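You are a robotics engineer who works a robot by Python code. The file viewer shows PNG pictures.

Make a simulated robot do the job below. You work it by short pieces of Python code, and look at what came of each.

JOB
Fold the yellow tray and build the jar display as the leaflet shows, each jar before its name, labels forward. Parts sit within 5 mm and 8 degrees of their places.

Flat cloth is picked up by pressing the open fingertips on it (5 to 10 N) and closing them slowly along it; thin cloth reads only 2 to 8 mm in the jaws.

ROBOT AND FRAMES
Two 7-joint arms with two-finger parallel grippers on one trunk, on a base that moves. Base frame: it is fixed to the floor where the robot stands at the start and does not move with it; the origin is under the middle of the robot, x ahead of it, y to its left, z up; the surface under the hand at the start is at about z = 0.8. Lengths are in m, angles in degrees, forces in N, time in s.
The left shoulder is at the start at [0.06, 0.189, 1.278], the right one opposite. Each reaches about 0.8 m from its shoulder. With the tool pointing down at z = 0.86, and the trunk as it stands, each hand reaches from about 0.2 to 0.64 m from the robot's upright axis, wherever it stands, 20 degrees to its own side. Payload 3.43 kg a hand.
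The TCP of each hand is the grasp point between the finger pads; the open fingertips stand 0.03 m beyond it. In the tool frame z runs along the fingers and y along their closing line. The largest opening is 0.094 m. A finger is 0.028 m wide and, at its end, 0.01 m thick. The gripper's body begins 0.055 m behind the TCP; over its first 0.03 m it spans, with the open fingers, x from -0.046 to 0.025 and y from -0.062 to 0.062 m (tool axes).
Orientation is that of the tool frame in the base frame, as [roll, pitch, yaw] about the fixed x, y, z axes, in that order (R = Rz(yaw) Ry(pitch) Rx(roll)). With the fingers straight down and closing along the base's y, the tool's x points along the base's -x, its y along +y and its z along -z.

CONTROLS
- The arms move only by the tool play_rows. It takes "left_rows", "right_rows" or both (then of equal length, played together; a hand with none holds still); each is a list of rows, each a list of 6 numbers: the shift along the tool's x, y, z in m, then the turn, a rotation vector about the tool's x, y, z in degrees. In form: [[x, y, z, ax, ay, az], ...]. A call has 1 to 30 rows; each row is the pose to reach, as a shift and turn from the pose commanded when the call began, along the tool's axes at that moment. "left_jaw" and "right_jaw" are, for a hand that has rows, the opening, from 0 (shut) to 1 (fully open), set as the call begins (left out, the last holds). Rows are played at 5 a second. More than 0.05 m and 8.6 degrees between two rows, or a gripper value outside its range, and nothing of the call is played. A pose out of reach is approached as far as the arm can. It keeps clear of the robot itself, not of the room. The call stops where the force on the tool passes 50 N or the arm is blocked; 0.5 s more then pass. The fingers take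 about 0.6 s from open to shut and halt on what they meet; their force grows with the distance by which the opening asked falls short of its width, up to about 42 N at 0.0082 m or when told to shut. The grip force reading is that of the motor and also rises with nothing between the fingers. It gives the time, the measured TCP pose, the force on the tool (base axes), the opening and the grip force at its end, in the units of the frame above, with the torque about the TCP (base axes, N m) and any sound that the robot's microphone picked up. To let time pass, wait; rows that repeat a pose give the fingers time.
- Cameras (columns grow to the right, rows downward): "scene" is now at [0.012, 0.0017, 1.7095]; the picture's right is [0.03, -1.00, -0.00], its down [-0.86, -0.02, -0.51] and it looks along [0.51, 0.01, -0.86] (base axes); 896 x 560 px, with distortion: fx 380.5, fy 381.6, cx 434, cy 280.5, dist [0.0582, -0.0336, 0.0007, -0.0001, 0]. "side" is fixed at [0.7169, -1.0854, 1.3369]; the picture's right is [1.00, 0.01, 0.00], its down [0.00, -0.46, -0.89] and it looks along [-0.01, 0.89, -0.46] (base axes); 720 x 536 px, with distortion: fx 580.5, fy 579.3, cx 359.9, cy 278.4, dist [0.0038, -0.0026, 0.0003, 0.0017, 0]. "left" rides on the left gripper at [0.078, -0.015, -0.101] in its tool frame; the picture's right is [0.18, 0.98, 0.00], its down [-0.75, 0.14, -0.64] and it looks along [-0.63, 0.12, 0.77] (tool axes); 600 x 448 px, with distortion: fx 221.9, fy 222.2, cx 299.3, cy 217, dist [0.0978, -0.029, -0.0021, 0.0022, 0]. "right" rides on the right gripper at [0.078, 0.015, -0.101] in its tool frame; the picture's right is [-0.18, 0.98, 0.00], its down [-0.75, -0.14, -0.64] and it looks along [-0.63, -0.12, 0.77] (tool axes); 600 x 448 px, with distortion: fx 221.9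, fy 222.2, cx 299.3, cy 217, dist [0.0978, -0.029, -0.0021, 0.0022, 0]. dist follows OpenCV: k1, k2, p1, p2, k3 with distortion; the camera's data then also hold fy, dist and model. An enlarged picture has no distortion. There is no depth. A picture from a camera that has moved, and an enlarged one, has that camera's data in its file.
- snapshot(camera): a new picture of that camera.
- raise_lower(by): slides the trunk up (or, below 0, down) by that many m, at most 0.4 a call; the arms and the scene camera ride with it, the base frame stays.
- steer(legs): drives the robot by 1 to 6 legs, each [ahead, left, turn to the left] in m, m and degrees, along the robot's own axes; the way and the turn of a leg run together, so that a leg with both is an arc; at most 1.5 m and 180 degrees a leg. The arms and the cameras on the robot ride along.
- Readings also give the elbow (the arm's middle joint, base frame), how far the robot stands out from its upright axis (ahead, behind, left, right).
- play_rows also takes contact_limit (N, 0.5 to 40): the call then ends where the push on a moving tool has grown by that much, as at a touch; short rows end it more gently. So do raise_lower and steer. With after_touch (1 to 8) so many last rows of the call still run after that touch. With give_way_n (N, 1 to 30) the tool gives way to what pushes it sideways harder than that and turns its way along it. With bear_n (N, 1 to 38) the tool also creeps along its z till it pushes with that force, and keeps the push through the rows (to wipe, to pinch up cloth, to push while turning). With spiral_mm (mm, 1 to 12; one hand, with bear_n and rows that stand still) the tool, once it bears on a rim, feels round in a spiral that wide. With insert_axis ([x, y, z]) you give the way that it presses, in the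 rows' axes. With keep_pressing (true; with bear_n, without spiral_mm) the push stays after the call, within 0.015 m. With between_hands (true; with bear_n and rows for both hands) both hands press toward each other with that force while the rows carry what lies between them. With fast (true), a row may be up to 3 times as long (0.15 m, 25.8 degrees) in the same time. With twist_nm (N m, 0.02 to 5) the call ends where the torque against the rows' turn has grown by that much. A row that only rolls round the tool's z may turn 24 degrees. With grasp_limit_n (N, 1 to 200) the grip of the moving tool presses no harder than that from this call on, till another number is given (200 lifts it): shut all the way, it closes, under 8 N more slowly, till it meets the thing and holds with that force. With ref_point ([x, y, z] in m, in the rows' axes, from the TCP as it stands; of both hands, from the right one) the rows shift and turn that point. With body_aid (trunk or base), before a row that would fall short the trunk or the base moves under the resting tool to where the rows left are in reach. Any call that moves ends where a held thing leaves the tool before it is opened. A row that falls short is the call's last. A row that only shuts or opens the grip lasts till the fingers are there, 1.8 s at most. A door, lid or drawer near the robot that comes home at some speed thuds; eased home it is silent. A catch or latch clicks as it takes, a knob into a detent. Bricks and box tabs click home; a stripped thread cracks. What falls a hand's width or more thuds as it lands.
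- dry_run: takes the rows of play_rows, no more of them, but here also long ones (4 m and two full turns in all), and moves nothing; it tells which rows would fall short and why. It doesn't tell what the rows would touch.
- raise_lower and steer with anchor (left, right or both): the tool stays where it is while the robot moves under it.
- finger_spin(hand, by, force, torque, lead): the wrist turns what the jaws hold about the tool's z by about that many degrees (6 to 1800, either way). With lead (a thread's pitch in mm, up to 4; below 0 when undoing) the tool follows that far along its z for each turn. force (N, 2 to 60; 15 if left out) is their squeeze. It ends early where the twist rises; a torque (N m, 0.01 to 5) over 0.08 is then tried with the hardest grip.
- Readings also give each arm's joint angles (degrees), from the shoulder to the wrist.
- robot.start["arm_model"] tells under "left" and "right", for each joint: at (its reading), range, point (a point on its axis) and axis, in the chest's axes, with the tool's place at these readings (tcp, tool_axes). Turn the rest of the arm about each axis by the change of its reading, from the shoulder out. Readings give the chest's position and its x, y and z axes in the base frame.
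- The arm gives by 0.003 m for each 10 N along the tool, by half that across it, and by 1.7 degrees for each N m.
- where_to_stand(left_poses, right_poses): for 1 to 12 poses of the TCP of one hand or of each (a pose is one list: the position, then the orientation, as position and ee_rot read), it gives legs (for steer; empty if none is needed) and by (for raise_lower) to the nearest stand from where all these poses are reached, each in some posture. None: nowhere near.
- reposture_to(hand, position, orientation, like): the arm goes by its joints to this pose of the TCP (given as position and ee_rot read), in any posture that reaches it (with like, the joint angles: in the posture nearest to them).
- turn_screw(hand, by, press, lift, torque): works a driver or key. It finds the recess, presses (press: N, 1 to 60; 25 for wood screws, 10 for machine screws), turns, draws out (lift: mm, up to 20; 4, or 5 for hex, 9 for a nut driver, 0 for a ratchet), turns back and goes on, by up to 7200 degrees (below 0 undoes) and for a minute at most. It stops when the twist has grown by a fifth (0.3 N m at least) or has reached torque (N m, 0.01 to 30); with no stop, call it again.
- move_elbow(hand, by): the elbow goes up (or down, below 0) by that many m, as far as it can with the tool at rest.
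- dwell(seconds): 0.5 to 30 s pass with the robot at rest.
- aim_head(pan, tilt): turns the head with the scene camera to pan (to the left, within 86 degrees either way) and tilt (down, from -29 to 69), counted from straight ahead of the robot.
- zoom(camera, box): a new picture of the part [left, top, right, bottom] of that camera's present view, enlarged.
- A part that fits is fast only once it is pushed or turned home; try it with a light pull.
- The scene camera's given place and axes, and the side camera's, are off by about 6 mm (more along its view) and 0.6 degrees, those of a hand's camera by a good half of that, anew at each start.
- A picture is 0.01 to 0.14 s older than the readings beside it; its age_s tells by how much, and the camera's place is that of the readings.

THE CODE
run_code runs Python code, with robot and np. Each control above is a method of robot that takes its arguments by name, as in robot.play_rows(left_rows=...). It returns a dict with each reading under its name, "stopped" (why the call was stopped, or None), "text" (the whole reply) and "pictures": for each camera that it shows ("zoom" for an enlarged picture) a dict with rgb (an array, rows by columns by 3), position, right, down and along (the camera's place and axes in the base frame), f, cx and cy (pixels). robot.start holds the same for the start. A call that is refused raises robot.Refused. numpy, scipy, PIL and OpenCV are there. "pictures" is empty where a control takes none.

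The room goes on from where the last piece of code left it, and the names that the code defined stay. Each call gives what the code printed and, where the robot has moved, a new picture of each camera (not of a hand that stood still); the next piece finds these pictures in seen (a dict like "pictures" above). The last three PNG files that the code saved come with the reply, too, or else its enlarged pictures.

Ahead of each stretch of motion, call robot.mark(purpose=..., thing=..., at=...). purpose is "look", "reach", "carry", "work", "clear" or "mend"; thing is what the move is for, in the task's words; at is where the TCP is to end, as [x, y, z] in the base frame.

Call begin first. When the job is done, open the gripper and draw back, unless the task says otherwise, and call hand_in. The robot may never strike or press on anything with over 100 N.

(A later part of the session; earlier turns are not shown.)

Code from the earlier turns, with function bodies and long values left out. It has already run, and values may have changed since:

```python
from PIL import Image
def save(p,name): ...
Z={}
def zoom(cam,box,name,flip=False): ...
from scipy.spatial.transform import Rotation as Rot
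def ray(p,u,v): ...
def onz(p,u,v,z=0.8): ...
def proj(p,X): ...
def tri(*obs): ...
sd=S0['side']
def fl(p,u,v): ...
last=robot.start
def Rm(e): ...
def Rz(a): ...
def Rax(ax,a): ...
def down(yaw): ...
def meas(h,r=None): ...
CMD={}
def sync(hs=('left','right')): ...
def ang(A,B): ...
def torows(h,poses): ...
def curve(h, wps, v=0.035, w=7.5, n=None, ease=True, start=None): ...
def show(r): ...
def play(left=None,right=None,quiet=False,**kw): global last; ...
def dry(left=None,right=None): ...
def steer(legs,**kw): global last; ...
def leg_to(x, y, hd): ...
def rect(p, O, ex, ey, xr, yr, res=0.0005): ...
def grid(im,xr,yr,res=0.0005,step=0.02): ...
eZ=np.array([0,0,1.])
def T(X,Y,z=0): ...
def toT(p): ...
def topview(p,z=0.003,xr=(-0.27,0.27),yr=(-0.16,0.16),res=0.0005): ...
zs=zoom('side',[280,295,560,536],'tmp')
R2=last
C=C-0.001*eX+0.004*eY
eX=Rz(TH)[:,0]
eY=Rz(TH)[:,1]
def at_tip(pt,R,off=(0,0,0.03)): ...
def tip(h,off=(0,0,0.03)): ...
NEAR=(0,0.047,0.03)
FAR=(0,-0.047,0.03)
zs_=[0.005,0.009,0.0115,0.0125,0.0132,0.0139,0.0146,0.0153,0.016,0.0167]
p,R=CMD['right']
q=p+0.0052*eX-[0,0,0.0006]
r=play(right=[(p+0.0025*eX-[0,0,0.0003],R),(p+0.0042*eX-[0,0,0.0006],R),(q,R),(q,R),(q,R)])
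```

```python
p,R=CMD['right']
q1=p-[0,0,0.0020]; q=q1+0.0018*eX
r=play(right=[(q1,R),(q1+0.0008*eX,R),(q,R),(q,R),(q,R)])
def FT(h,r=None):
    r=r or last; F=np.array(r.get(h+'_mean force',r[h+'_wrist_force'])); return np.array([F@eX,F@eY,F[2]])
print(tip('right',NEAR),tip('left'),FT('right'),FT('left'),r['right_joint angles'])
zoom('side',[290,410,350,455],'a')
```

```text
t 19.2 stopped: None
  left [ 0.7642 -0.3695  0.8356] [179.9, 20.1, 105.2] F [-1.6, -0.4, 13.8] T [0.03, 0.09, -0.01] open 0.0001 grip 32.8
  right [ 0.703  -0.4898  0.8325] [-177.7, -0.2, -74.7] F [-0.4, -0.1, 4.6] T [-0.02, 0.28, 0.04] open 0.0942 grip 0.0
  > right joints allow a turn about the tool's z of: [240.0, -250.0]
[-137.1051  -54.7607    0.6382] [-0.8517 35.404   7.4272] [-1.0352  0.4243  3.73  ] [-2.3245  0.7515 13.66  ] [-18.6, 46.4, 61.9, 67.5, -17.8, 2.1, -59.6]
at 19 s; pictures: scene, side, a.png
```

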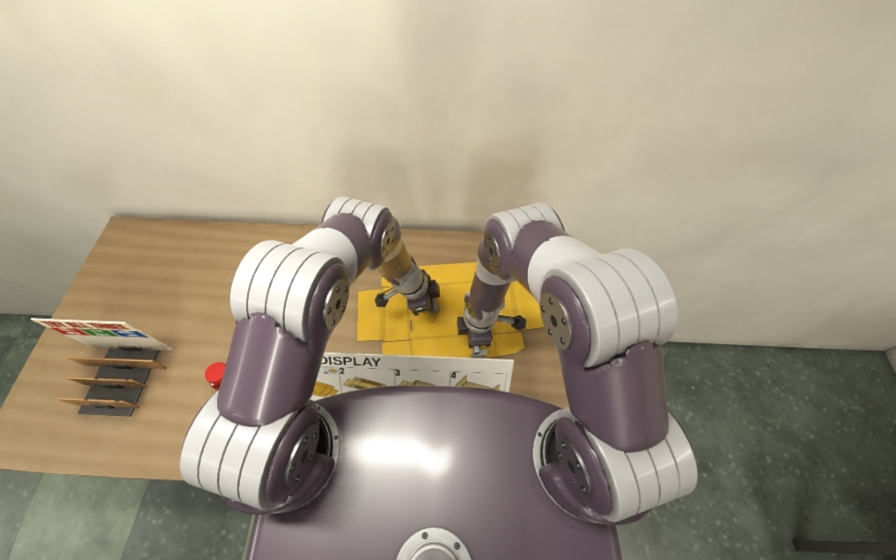

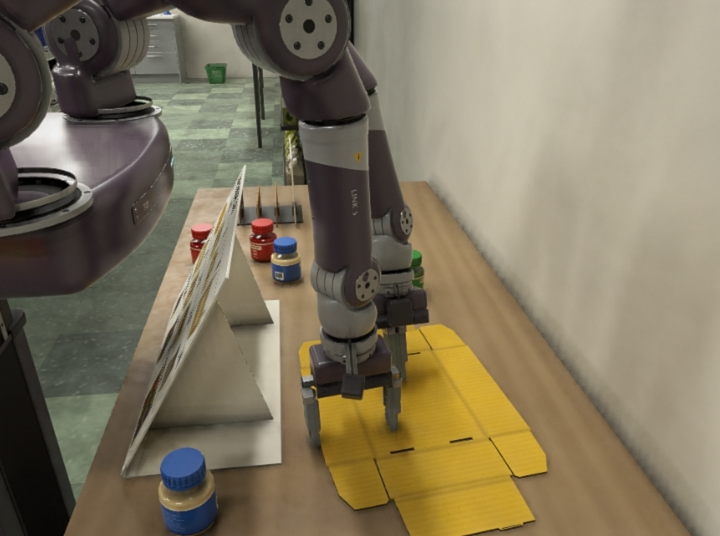

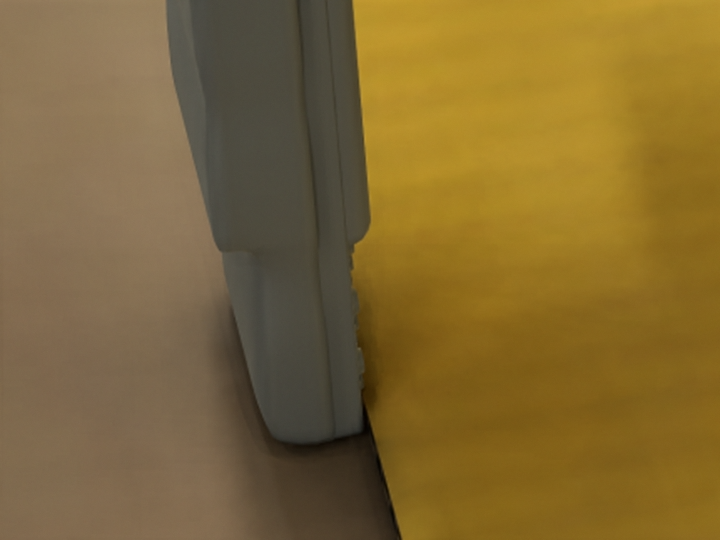

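```python
p,R=CMD['right']
q=p+[0,0,0.0008]+0.0014*eX
r=play(right=[(q,R),(q,R),(q,R),(q,R)])
print(tip('right',NEAR),tip('left'),FT('right'),FT('left'),r['right_joint angles'])
zoom('side',[290,410,350,455],'a')
```

```text
t 20.2 stopped: None
  left [ 0.7642 -0.3694  0.8356] [179.9, 20.2, 105.2] F [-2.9, 0.0, 16.7] T [0.02, 0.07, 0.02] open 0.0001 grip 32.4
  right [ 0.7026 -0.4898  0.8326] [-177.6, -0.1, -75.0] F [-2.8, 0.9, 2.5] T [-0.01, 0.22, -0.08] open 0.0942 grip 0.0
  > right joints allow a turn about the tool's z of: [240.0, -250.0]
[-137.4364  -54.3616    0.6582] [-0.8255 35.4514  7.4453] [-2.1671  2.563   2.61  ] [-2.0106  0.1489 14.14  ] [-18.4, 46.5, 61.6, 67.7, -17.7, 1.9, -59.7]
at 20 s; pictures: scene, side, a.png
```

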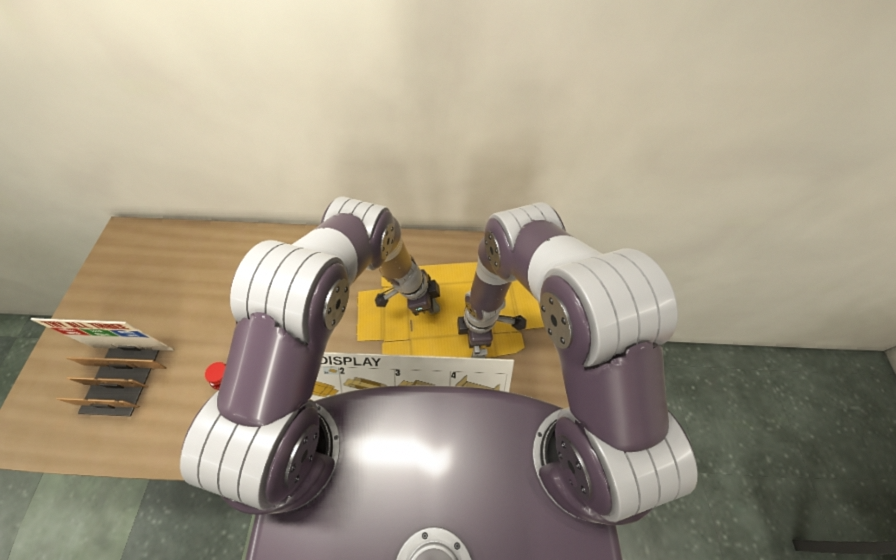

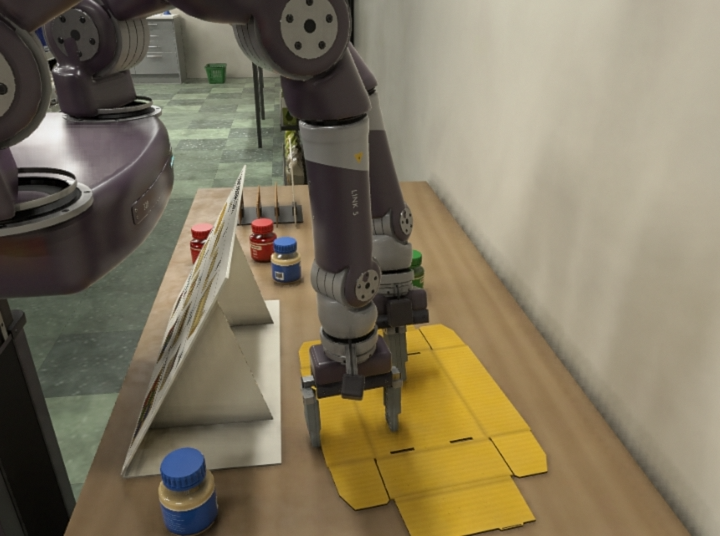

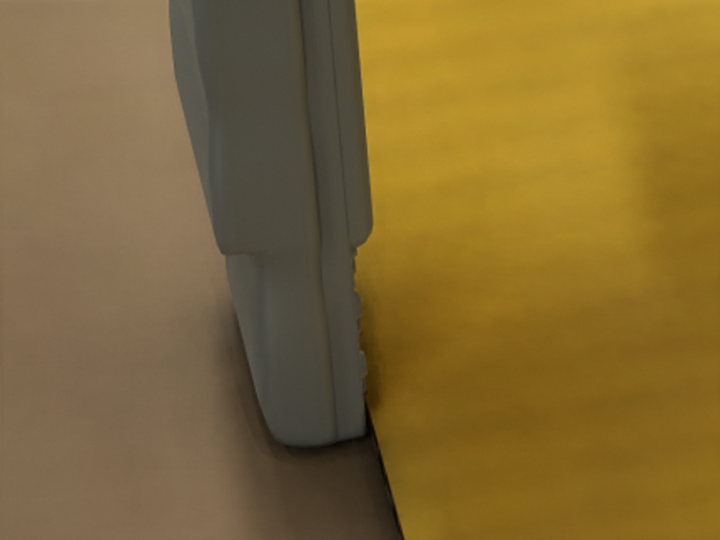

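```python
p,R=CMD['right']; p0n=p.copy(); L=0.062
def arc(p,d,L,th): th=np.radians(th); return p+d*L*(1-np.cos(th))+eZ*L*np.sin(th)
ths=[0,0,0,1,3,6,10,15,20,25,30,34,36]
robot.mark(purpose='work',thing='yellow tray',at=list(arc(p,eX,L,36)))
r=play(right=[(arc(p,eX,L,t),R) for t in ths],bear_n=5,insert_axis=list(map(float,R.T@eX)))
print(tip('right',NEAR),tip('left'),FT('right'),FT('left'),r['right_joint angles'])
zoom('side',[280,360,440,520],'a')
```

```text
t 23.3 stopped: None
  left [ 0.7652 -0.3699  0.8356] [179.7, 20.1, 105.1] F [0.5, 0.4, 13.5] T [0.05, 0.06, -0.02] open 0.0001 grip 32.4
  right [ 0.7297 -0.4827  0.8685] [-177.4, -0.2, -74.9] F [-1.3, -0.2, 1.2] T [0.05, 0.03, -0.02] open 0.0942 grip 0.0
  > right joints allow a turn about the tool's z of: [250.0, -250.0]
[-109.3107  -54.7025   36.399 ] [ 0.0963 34.7573  7.4276] [-1.3072  0.1456  1.2   ] [ 0.5869  0.2559 13.5   ] [-17.4, 46.7, 48.1, 79.2, -12.0, 3.5, -66.6]
at 23 s; pictures: scene, right, side, a.png
```

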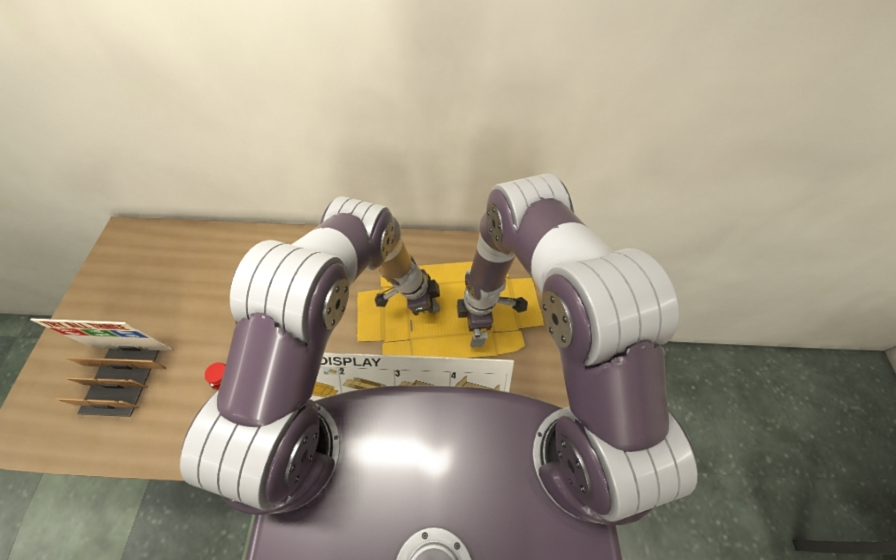

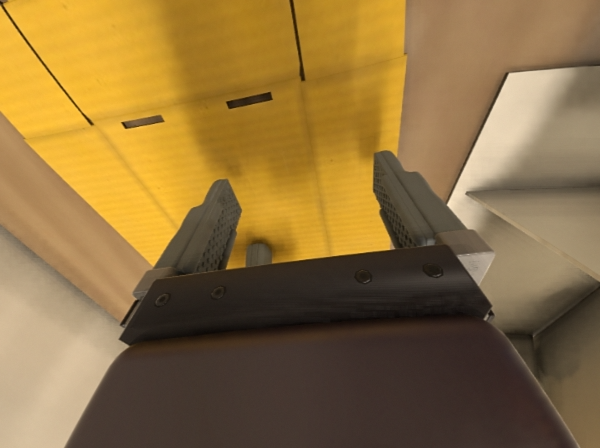

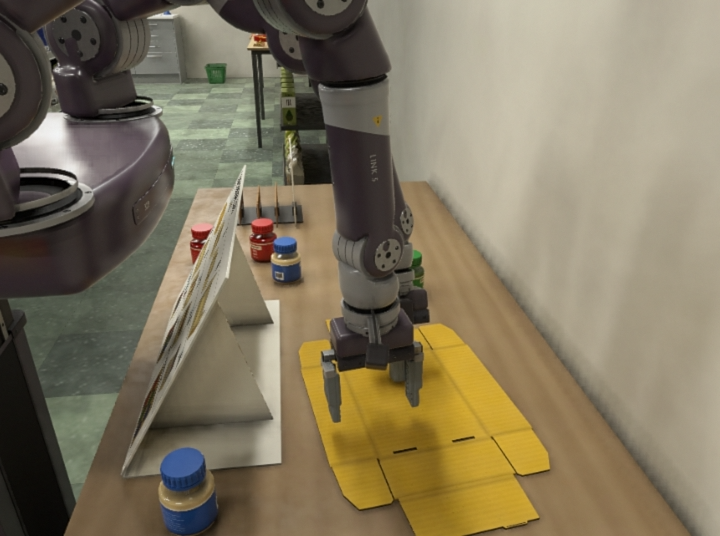

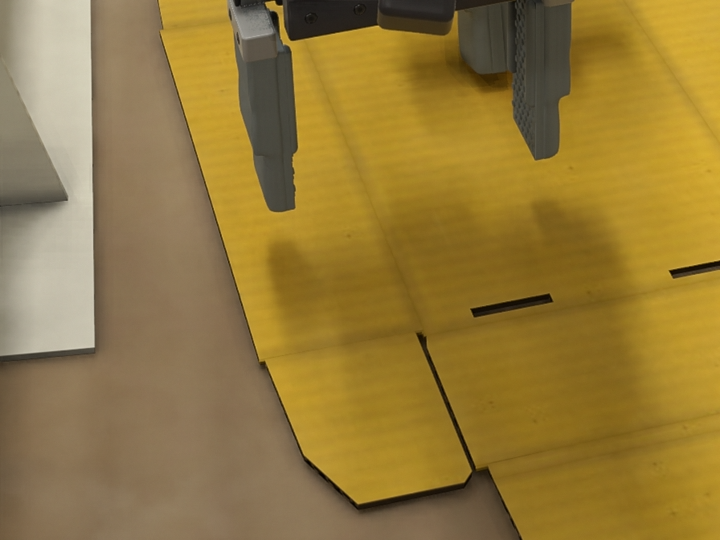

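```python
print(r['text'])
zs2=zoom('side',[280,295,560,536],'tmp')
Image.fromarray(np.vstack([topview(zs),topview(zs2)])).save('a.png')
zoom('side',[320,440,440,530],'b')
zr=zoom('right',[100,0,450,260],'tmp')
Image.fromarray(topview(zr,xr=(-0.05,0.2),yr=(-0.17,0.05),res=0.0003)).save('c.png')
```

```text
t: 23.3
left_position: [0.7652, -0.3699, 0.8356]
left_ee_rot: [179.7, 20.1, 105.1]
left_wrist_force: [0.5, 0.4, 13.5]
left_still pressing with: 15
left_ft_torque: [0.05, 0.06, -0.02]
left_opening: 0.0001
left_finger_force: 32.4
left_joint angles: [-15.0, 59.6, 47.2, 57.3, 67.1, 20.3, -133.4]
left_elbow: [0.6379, -0.2906, 1.2787]
right_position: [0.7297, -0.4827, 0.8685]
right_ee_rot: [-177.4, -0.2, -74.9]
right_wrist_force: [-1.3, -0.2, 1.2]
right_ft_torque: [0.05, 0.03, -0.02]
right_opening: 0.0942
right_finger_force: 0.0
right_joint angles: [-17.4, 46.7, 48.1, 79.2, -12.0, 3.5, -66.6]
right_elbow: [0.6641, -0.5141, 1.3387]
right joints allow a turn about the tool's z of: [250.0, -250.0]
trunk travel left (down, up): [-0.85, 0.14]
robot x, y, heading: [0.3316, -0.4576, 8.9]
stands out: [0.491, 0.263, 0.269, 0.271]
chest position: [0.3319, -0.4575, 1.2784]
chest axes: [[0.9872, 0.1594, -0.0009], [-0.1594, 0.9872, -0.0001], [0.0009, 0.0002, 1.0]]
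head pan, tilt: [1.5, 59.6]
at 23 s; pictures: b.png, tmp.png, c.png
```

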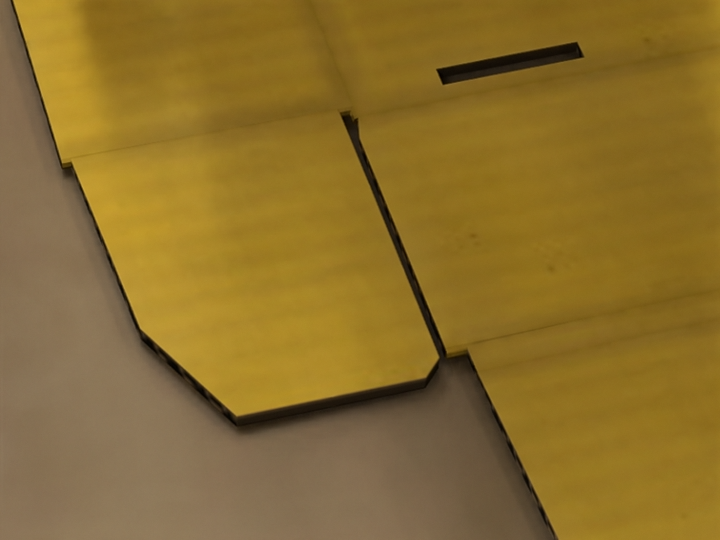

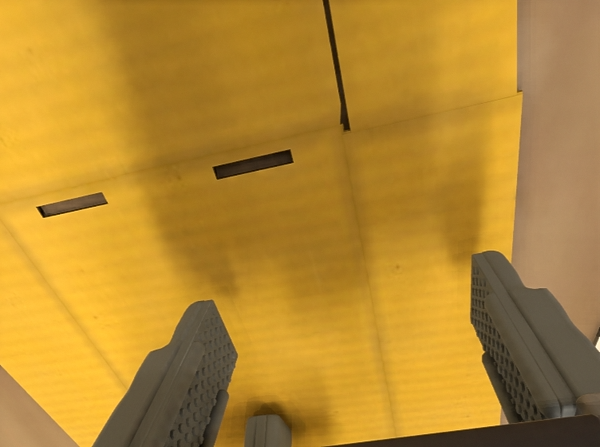

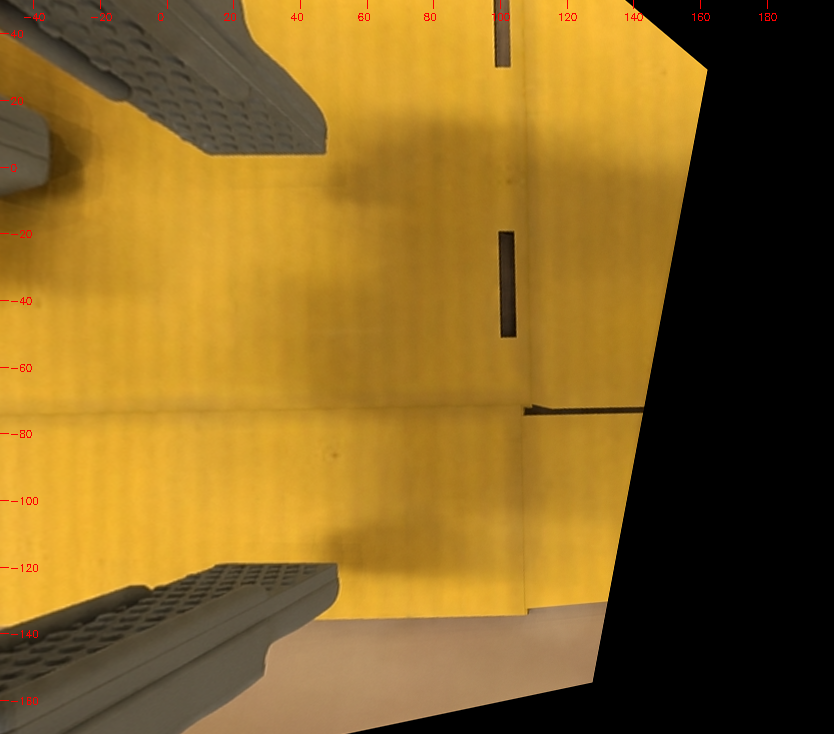

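```python
C=C+0.0024*eX-0.0006*eY; TH=16.25; eX=Rz(TH)[:,0]; eY=Rz(TH)[:,1]
sync(); p,R=CMD['left']
robot.mark(purpose='mend',thing='yellow tray',at=list(p))
r=play(left=[(p,R)]*4,bear_n=30,keep_pressing=True,insert_axis=list(map(float,R.T@np.array([0,0,-1.]))),quiet=True)
print(FT('left'),tip('left'))
sync(['right'])
RR0=down(TH+90); RRn=Rax(eY,-2.6)@RR0
robot.mark(purpose='mend',thing='yellow tray',at=list(at_tip(T(-0.1405,-0.040,0.001),RRn,NEAR)[0]))
Rp=curve('right',[at_tip(T(-0.139,-0.042,0.016),RRn,NEAR),at_tip(T(-0.141,-0.040,0.0025),RRn,NEAR)],n=6)
e=at_tip(T(-0.1405,-0.040,0.0007),RRn,NEAR)
r=play(right=Rp+[e,e,e])
print(tip('right',NEAR),tip('left'),FT('right'),FT('left'),r['right_joint angles'])
zoom('side',[290,400,350,445],'a')
```

```text
[-2.349  1.268 27.11 ] [-1.6372 35.4235  7.3279]
t 27.0 stopped: None
  left [ 0.7651 -0.3699  0.8355] [179.6, 20.2, 105.1] F [-3.1, 0.7, 28.9] T [0.11, 0.13, 0.0] open 0.0001 grip 32.5
  right [ 0.7022 -0.4772  0.8338] [-177.1, 0.3, -74.0] F [-0.6, -0.1, -0.7] T [-0.01, -0.04, 0.05] open 0.0942 grip 0.0
  > right joints allow a turn about the tool's z of: [240.0, -260.0]
[-137.4734  -39.3094    1.461 ] [-1.6382 35.3743  7.3459] [0.0607 0.3156 0.1   ] [-2.4878  1.0064 28.59  ] [-20.3, 47.4, 59.9, 68.5, -16.5, 1.4, -60.1]
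at 27 s; pictures: scene, right, side, a.png
```

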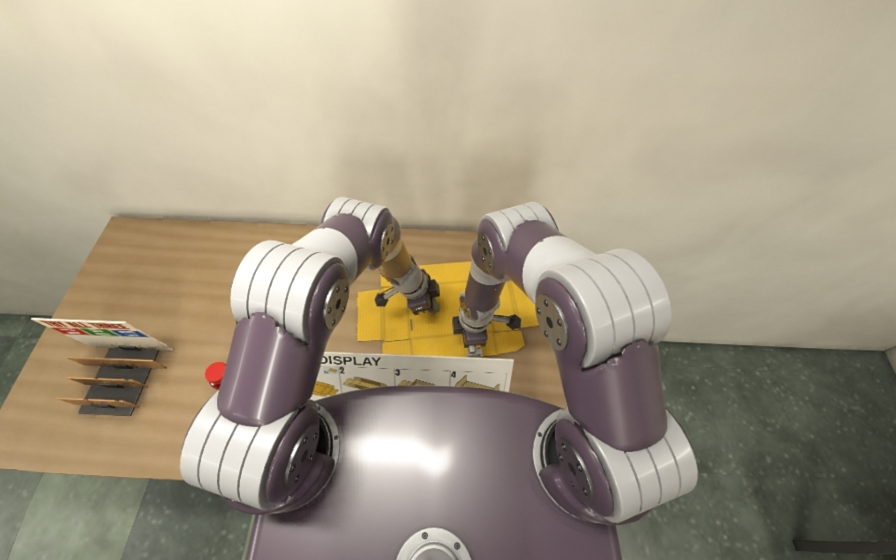

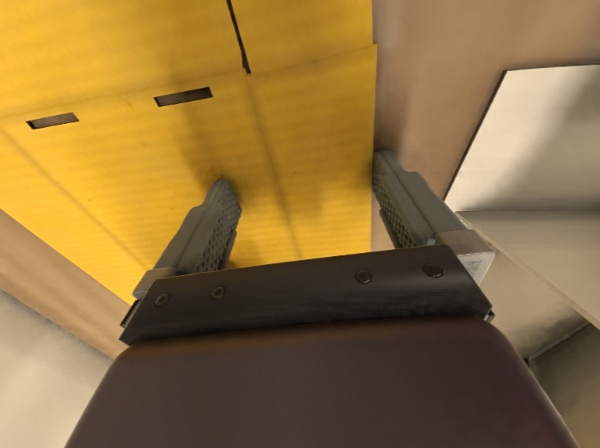

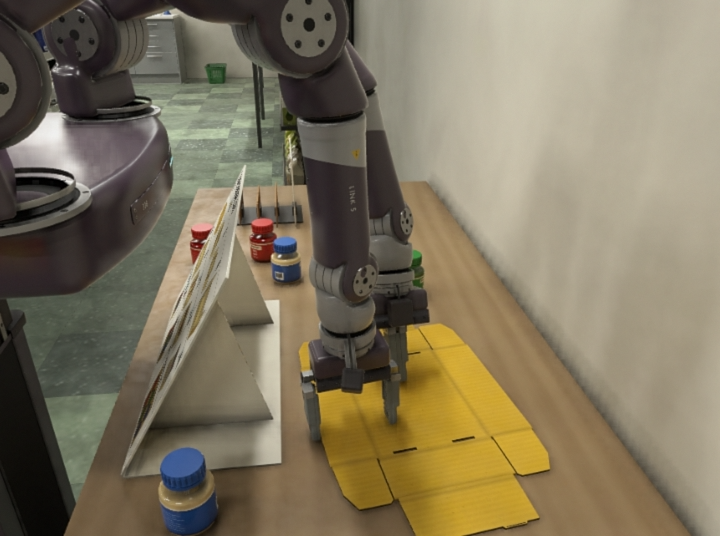

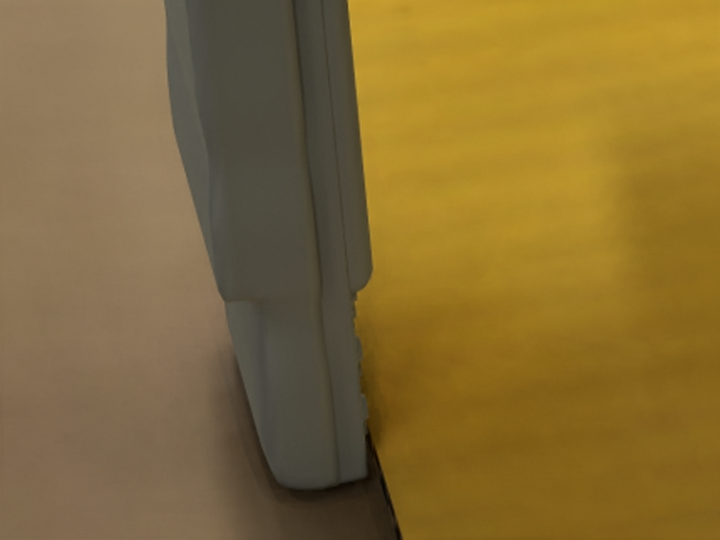

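```python
p,R=CMD['right']
robot.mark(purpose='work',thing='yellow tray',at=list(p+0.003*eX))
q1=p-[0,0,0.0016]; q=q1+0.004*eX
r=play(right=[(q1,R),(q1+0.002*eX,R),(q,R),(q,R),(q,R)],quiet=True)
def rep(h='right',off=NEAR): print(last['stopped'],'tip',tip(h,off),'cmd',toT(CMD[h][0]+CMD[h][1]@np.array(off))*1000,'F',FT(h),'T',last[h+'_ft_torque'],'other F',FT('left' if h=='right' else 'right'))
rep()
zoom('side',[290,400,350,445],'a')
```

```text
None tip [-139.512   -38.9168    0.5582] cmd [-136.5  -40.    -0.9] F [-2.0476  2.4092  6.56  ] T [-0.08, 0.4, -0.14] other F [-2.1852  0.0432 27.75  ]
at 28 s; pictures: scene, side, a.png
```

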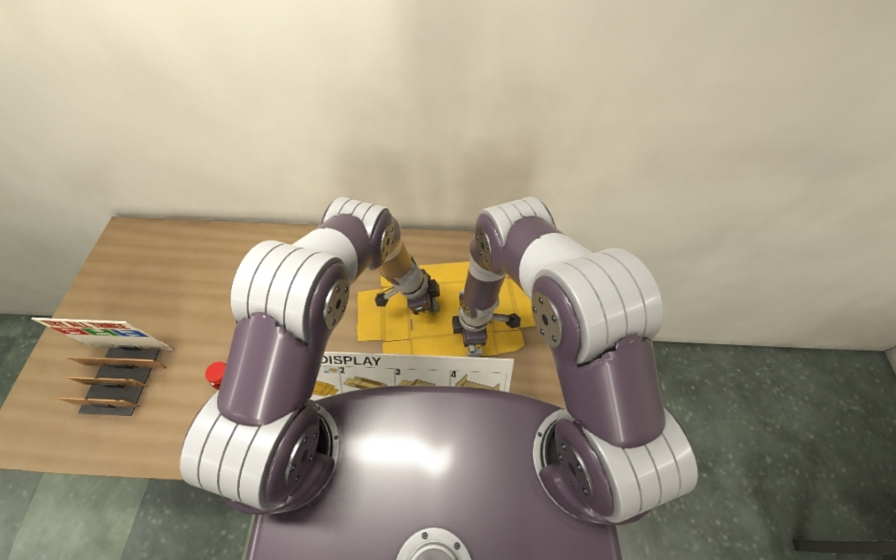

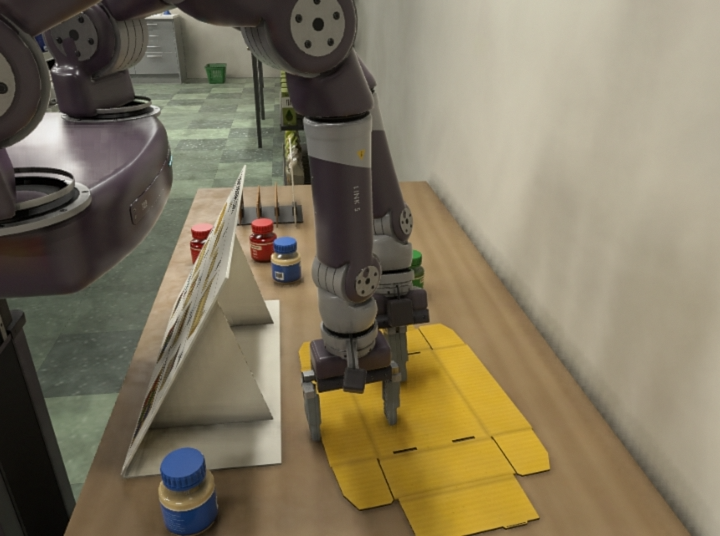

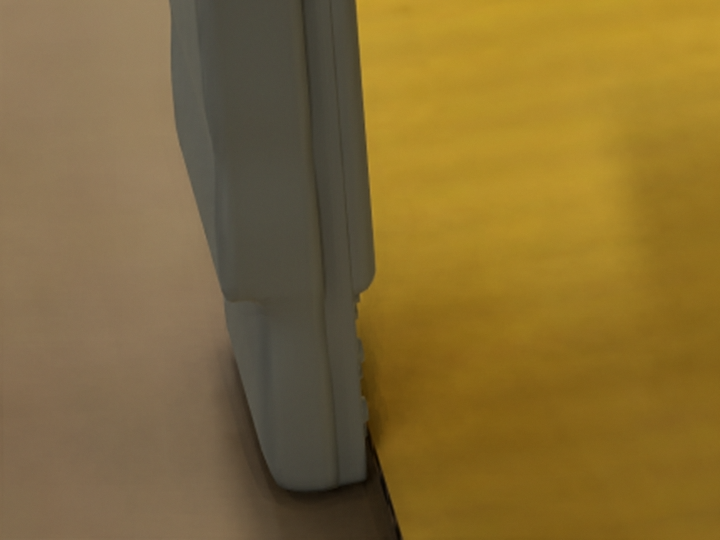

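```python
p,R=CMD['right']
q=p+[0,0,0.0017]+0.0015*eX
r=play(right=[(q,R)]*4,quiet=True); rep(); print(r['right_ee_rot'])
zoom('side',[290,400,350,445],'a')
```

```text
None tip [-137.4057  -40.7815    0.4179] cmd [-135.   -40.     0.8] F [-3.3968  2.3546  1.87  ] T [-0.05, 0.21, -0.16] other F [-2.5372  0.2291 30.    ]
[-177.8, 0.1, -73.9]
at 29 s; pictures: scene, side, a.png
```

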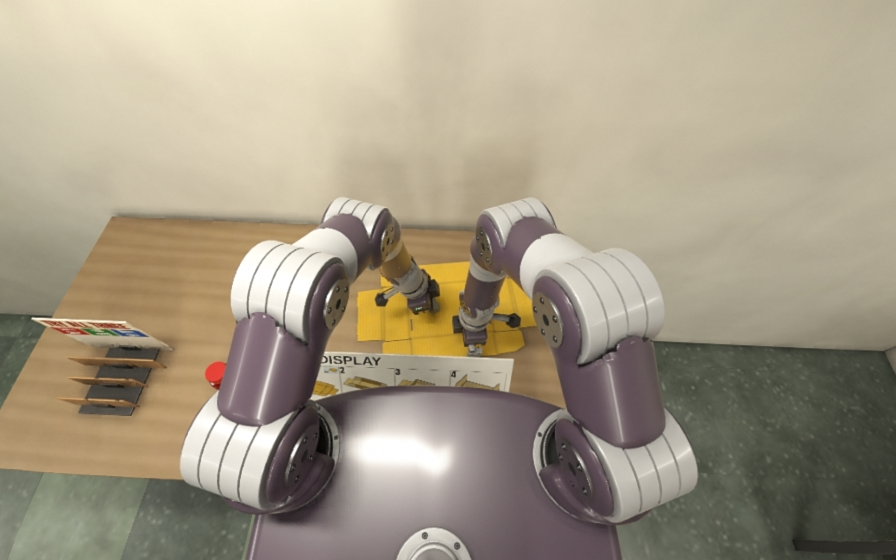

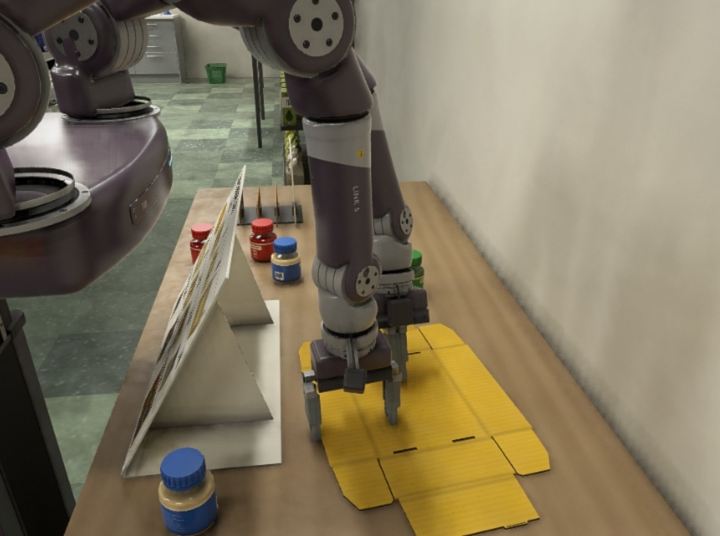

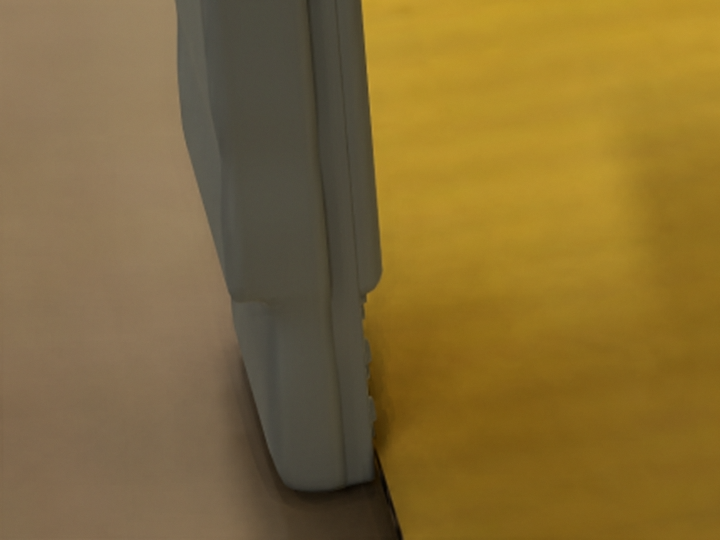

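```python
RRn2=Rax(eY,-4.0)@RR0
def edge_pose(th,extra,z0=0.0008,X0=-0.135,Y=-0.04,L=0.062,R=None):
    t=np.radians(th); return at_tip(T(X0+extra+L*(1-np.cos(t)),Y,z0+L*np.sin(t)),RRn2 if R is None else R,NEAR)
rows=[edge_pose(0,0.003),edge_pose(0,0.006),edge_pose(1,0.006),edge_pose(4,0.006),edge_pose(8,0.006)]+[edge_pose(10,0.006)]*3
r=play(right=rows,quiet=True); rep(); print(r['right_ee_rot'])
zoom('side',[290,390,410,480],'a')
```

```text
None tip [-132.8749  -41.7045   10.4444] cmd [-128.0581  -40.       11.5662] F [-9.2354 -1.1308 -1.39  ] T [-0.13, 0.18, 0.14] other F [ 0.6244  2.4637 29.    ]
[-176.7, -0.2, -73.6]
at 31 s; pictures: scene, right, side, a.png
```

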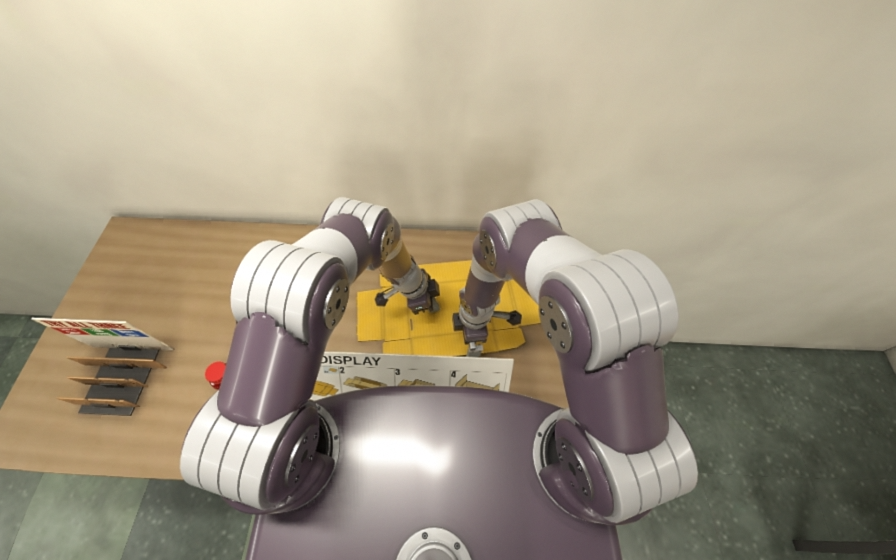

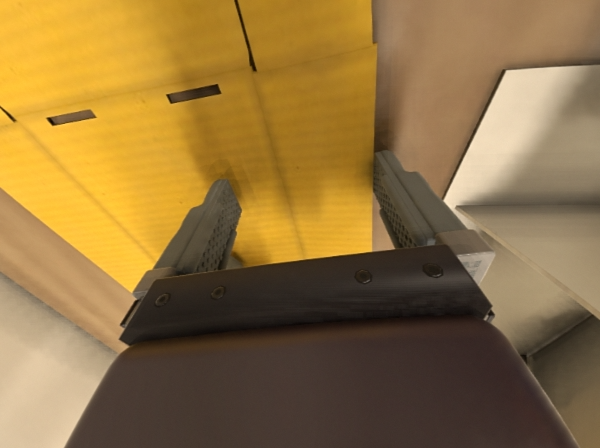

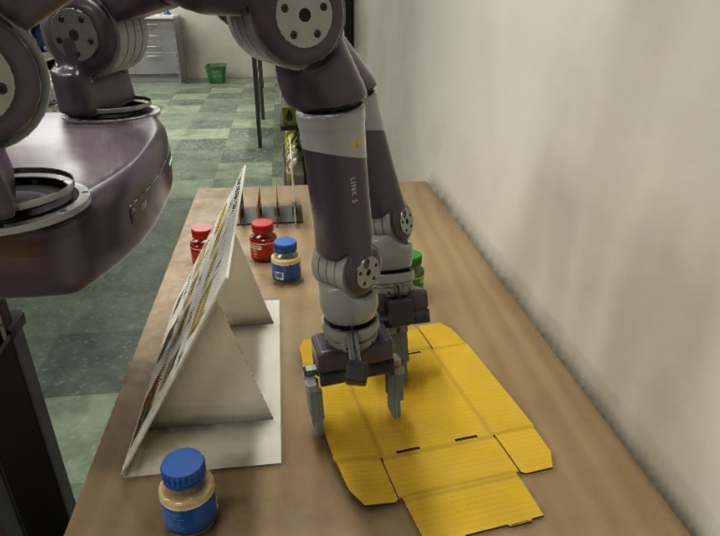

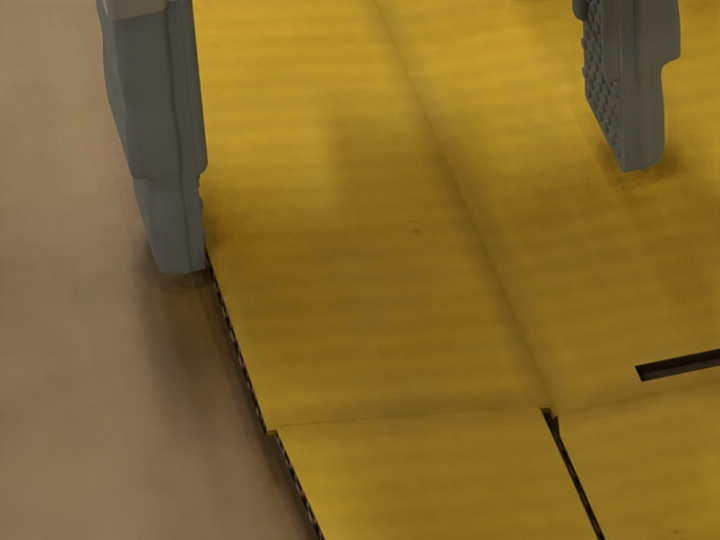

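```python
rows=[edge_pose(t,0.0065) for t in (15,22,29,36,42)]+[edge_pose(45,0.0065)]*3
robot.mark(purpose='work',thing='yellow tray',at=list(rows[-1][0]))
r=play(right=rows,quiet=True); rep(); print(r['right_ee_rot'])
zoom('side',[290,360,450,480],'a')
```

```text
None tip [-114.8251  -40.7172   44.7022] cmd [-110.3406  -40.       44.6406] F [-8.6104 -2.4171  1.61  ] T [-0.17, 0.28, 0.18] other F [ 2.6418  1.3445 31.2   ]
[-176.9, -0.1, -73.7]
at 33 s; pictures: scene, right, side, a.png
```

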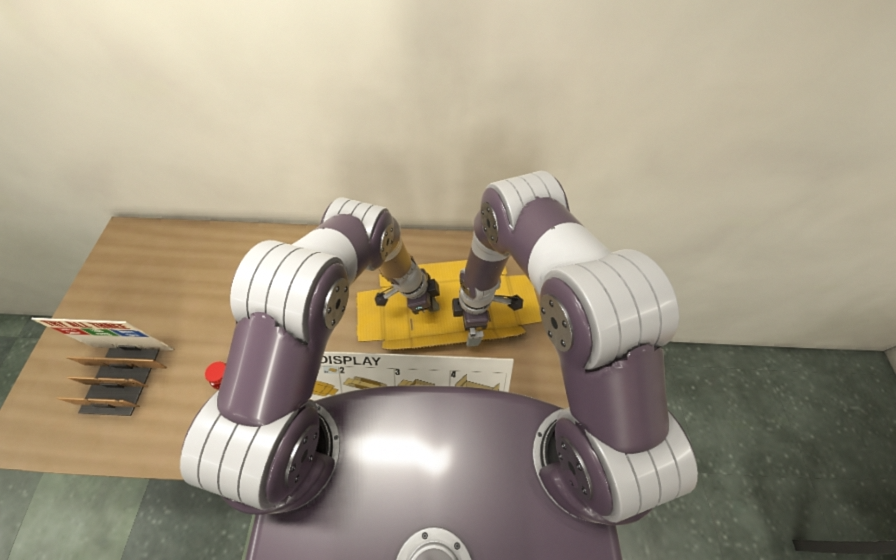

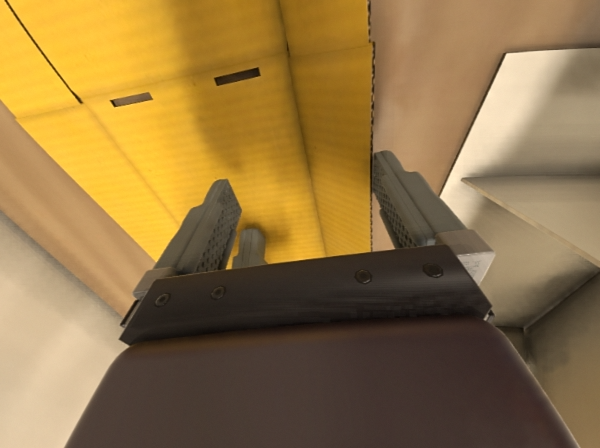

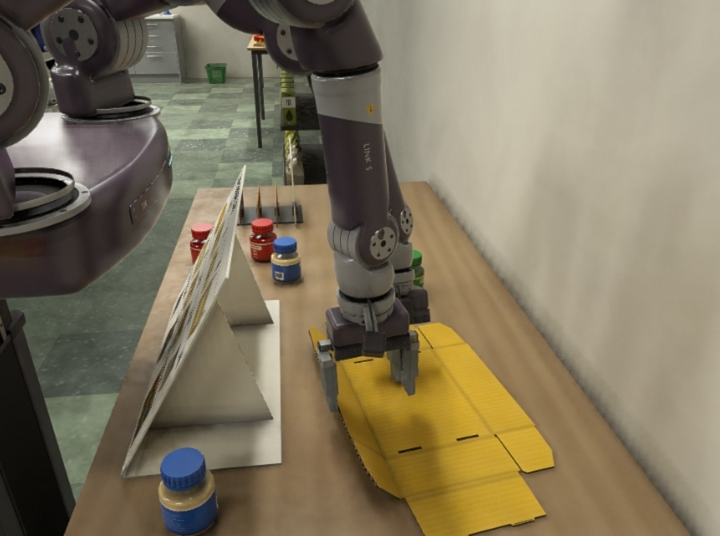

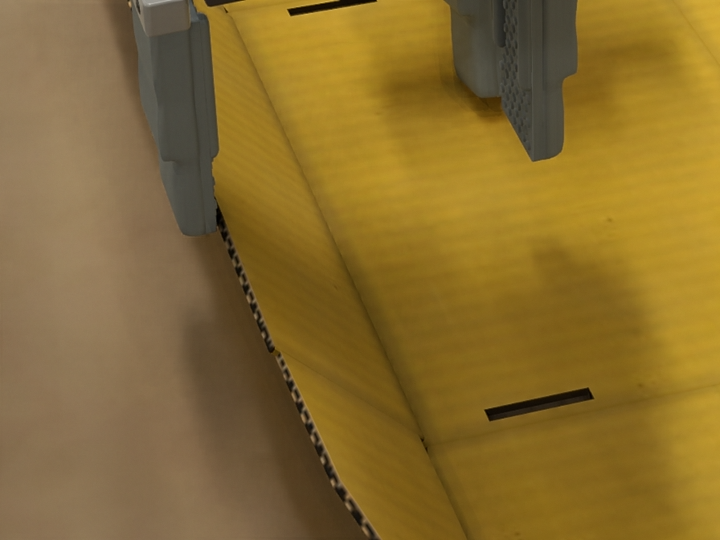

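```python
from scipy.optimize import least_squares
from scipy import ndimage as ndi
C0=np.array([0.779,-0.417,0.8])-0.001*Rz(15)[:,0]+0.004*Rz(15)[:,1]+0.0005*Rz(15)[:,0]; TH0=15.1
def T0(X,Y,z): return C0+Rz(TH0)@np.array([X,Y,z])
# slot centres in the first side view
def slots(p,Cc,th,win=0.012,z=0.0028,thr=0.55):
    out={}; ex=Rz(th)[:,0]; ey=Rz(th)[:,1]
    for sx in (-1,1):
        for sy in (-1,1):
            O=Cc+ex*sx*0.0405+ey*sy*0.1018+[0,0,z]
            im=rect(p,O,ex,ey,(-0.016-win,0.016+win),(-0.003-win,0.003+win),0.0002).astype(float)
            ye=im[...,0]-im[...,2]; m=ye<thr*np.median(ye)
            lab,n=ndi.label(m)
            for i in range(1,n+1):
                vv,uu=np.nonzero(lab==i); Lx=np.ptp(uu)*0.2; A=len(uu)*0.04
                if 27<Lx<35 and 90<A<220:
                    out[(sx,sy)]=O+ex*(-0.016-win+uu.mean()*0.0002)+ey*(0.003+win-vv.mean()*0.0002); 
    return out
s=slots(zs,C0,TH0); print({k:(Rz(-TH0)@(v-C0))*1000 for k,v in s.items()})
obs=[(T0(k[0]*0.0405,k[1]*0.1018,0.0028),ray(zs,*proj(zs,v)[0])[1]) for k,v in s.items()]
zf=dict(Z['tmp']); 
p2,Rr2=meas('right',R2)
zz=robot.zoom(camera='side',box=[325,130,485,250])['pictures']['zoom']
for yy,uv in ((-0.0478,(583,466)),(0.0478,(144,502))): obs.append((p2+Rr2@np.array([0.013,yy,0.03]),ray(zz,*uv)[1]))
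o0=np.array(sd['position'])
def res(x):
    Q=Rot.from_rotvec(x[3:]).as_matrix(); o=o0+x[:3]; e=[]
    for P,dv in obs:
        dv=Q@dv; w=P-o; e+=list((w-dv*(w@dv))/0.0007)
    return np.r_[e,x[:3]/0.006,x[3:]/0.0105]
sol=least_squares(res,np.zeros(6)); xs=sol.x; print(xs[:3]*1000,np.degrees(xs[3:]),np.round(sol.fun,1))
def fixside(p):
    q=dict(p); Q=Rot.from_rotvec(xs[3:]).as_matrix(); q['position']=np.array(p['position'])+xs[:3]
    for k in ('right','down','along'): q[k]=Q@np.array(p[k])
    return q
def side(box,name='a'):
    z=fixside(robot.zoom(camera='side',box=box)['pictures']['zoom']); Z[name]=z
    if name: Image.fromarray(z['rgb']).save(name+'.png')
    return z
def fitpose(s):
    def rs(x): return np.concatenate([(np.r_[x[:2],0]+Rz(x[2])@np.array([k[0]*0.0405,k[1]*0.1018,0])-v)[:2] for k,v in s.items()])*1000
    so=least_squares(rs,[C[0],C[1],TH]); return so.x,np.round(so.fun,1)
z=side([300,320,540,500],'a'); s=slots(z,C,TH); print(s.keys(),fitpose(s))
```

```text
{(-1, -1): array([ -40.6386, -104.1803,    2.8   ]), (-1, 1): array([-39.2301,  99.717 ,   2.8   ]), (1, -1): array([  40.2655, -105.0921,    2.8   ]), (1, 1): array([41.3667, 98.6515,  2.8   ])}
[ 0.5902  2.8933 -1.9811] [ 0.0624 -0.2302  0.3268] [ 0.1 -0.1 -0.1 -0.3 -0.  -0.   0.1 -0.   0.   0.2  0.1  0.1 -0.7  0.1 -0.1  0.6  0.   0.   0.1  0.5 -0.3  0.1 -0.4  0.5]
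dict_keys([(-1, -1), (-1, 1), (1, -1)]) (array([ 0.7834, -0.4109, 17.2596]), array([-0.2, -0.1, -0.1,  0.1,  0.2, -0. ]))
at 33 s; pictures: a.png
```

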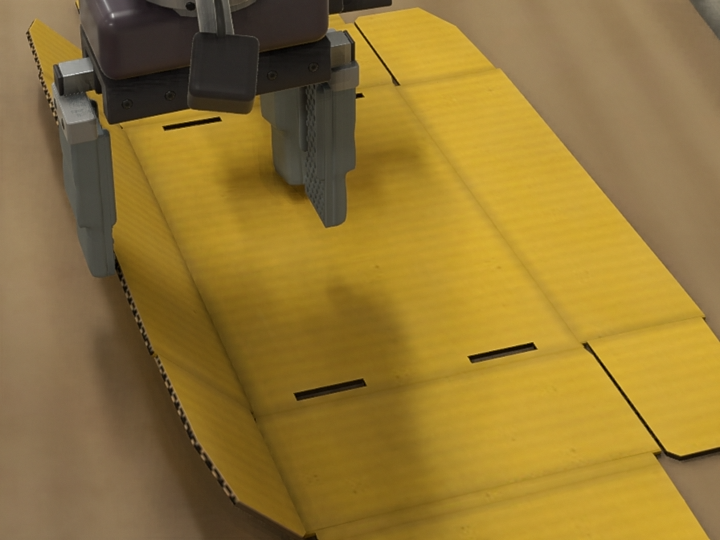

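```python
def setframe(c,th):
    global C,TH,eX,eY
    C=np.array([c[0],c[1],0.8]); TH=float(th); eX=Rz(TH)[:,0]; eY=Rz(TH)[:,1]
x,_=fitpose(s); setframe(x[:2],x[2]); rep()
RR0=down(TH+90); RRn2=Rax(eY,-3.5)@RR0
pts=[(-113.4+4.3,50),(-104.2+3.8,55),(-94+3.2,56),(-83.4+3,52),(-74+3,48),(-66+3,46),(-60.5+3,45)]
rows=[at_tip(T(a/1000,-0.042,b/1000),RRn2,NEAR) for a,b in pts]; rows+=[rows[-1]]*2
robot.mark(purpose='work',thing='yellow tray',at=list(rows[-1][0]))
r=play(right=rows,quiet=True); rep()
side([290,340,490,520],'a')
```

```text
None tip [-119.9999  -39.8664   44.7022] cmd [-115.5035  -39.2284   44.6406] F [-8.6516 -2.265   1.61  ] T [-0.17, 0.28, 0.18] other F [ 2.665   1.2977 31.2   ]
None tip [-58.5292 -42.4034  46.5815] cmd [-57.5 -42.   45. ] F [-2.8239 -0.7981  3.37  ] T [-0.07, 0.24, 0.07] other F [ 1.9897  1.6856 29.55  ]
at 34 s; pictures: scene, right, side, a.png
```

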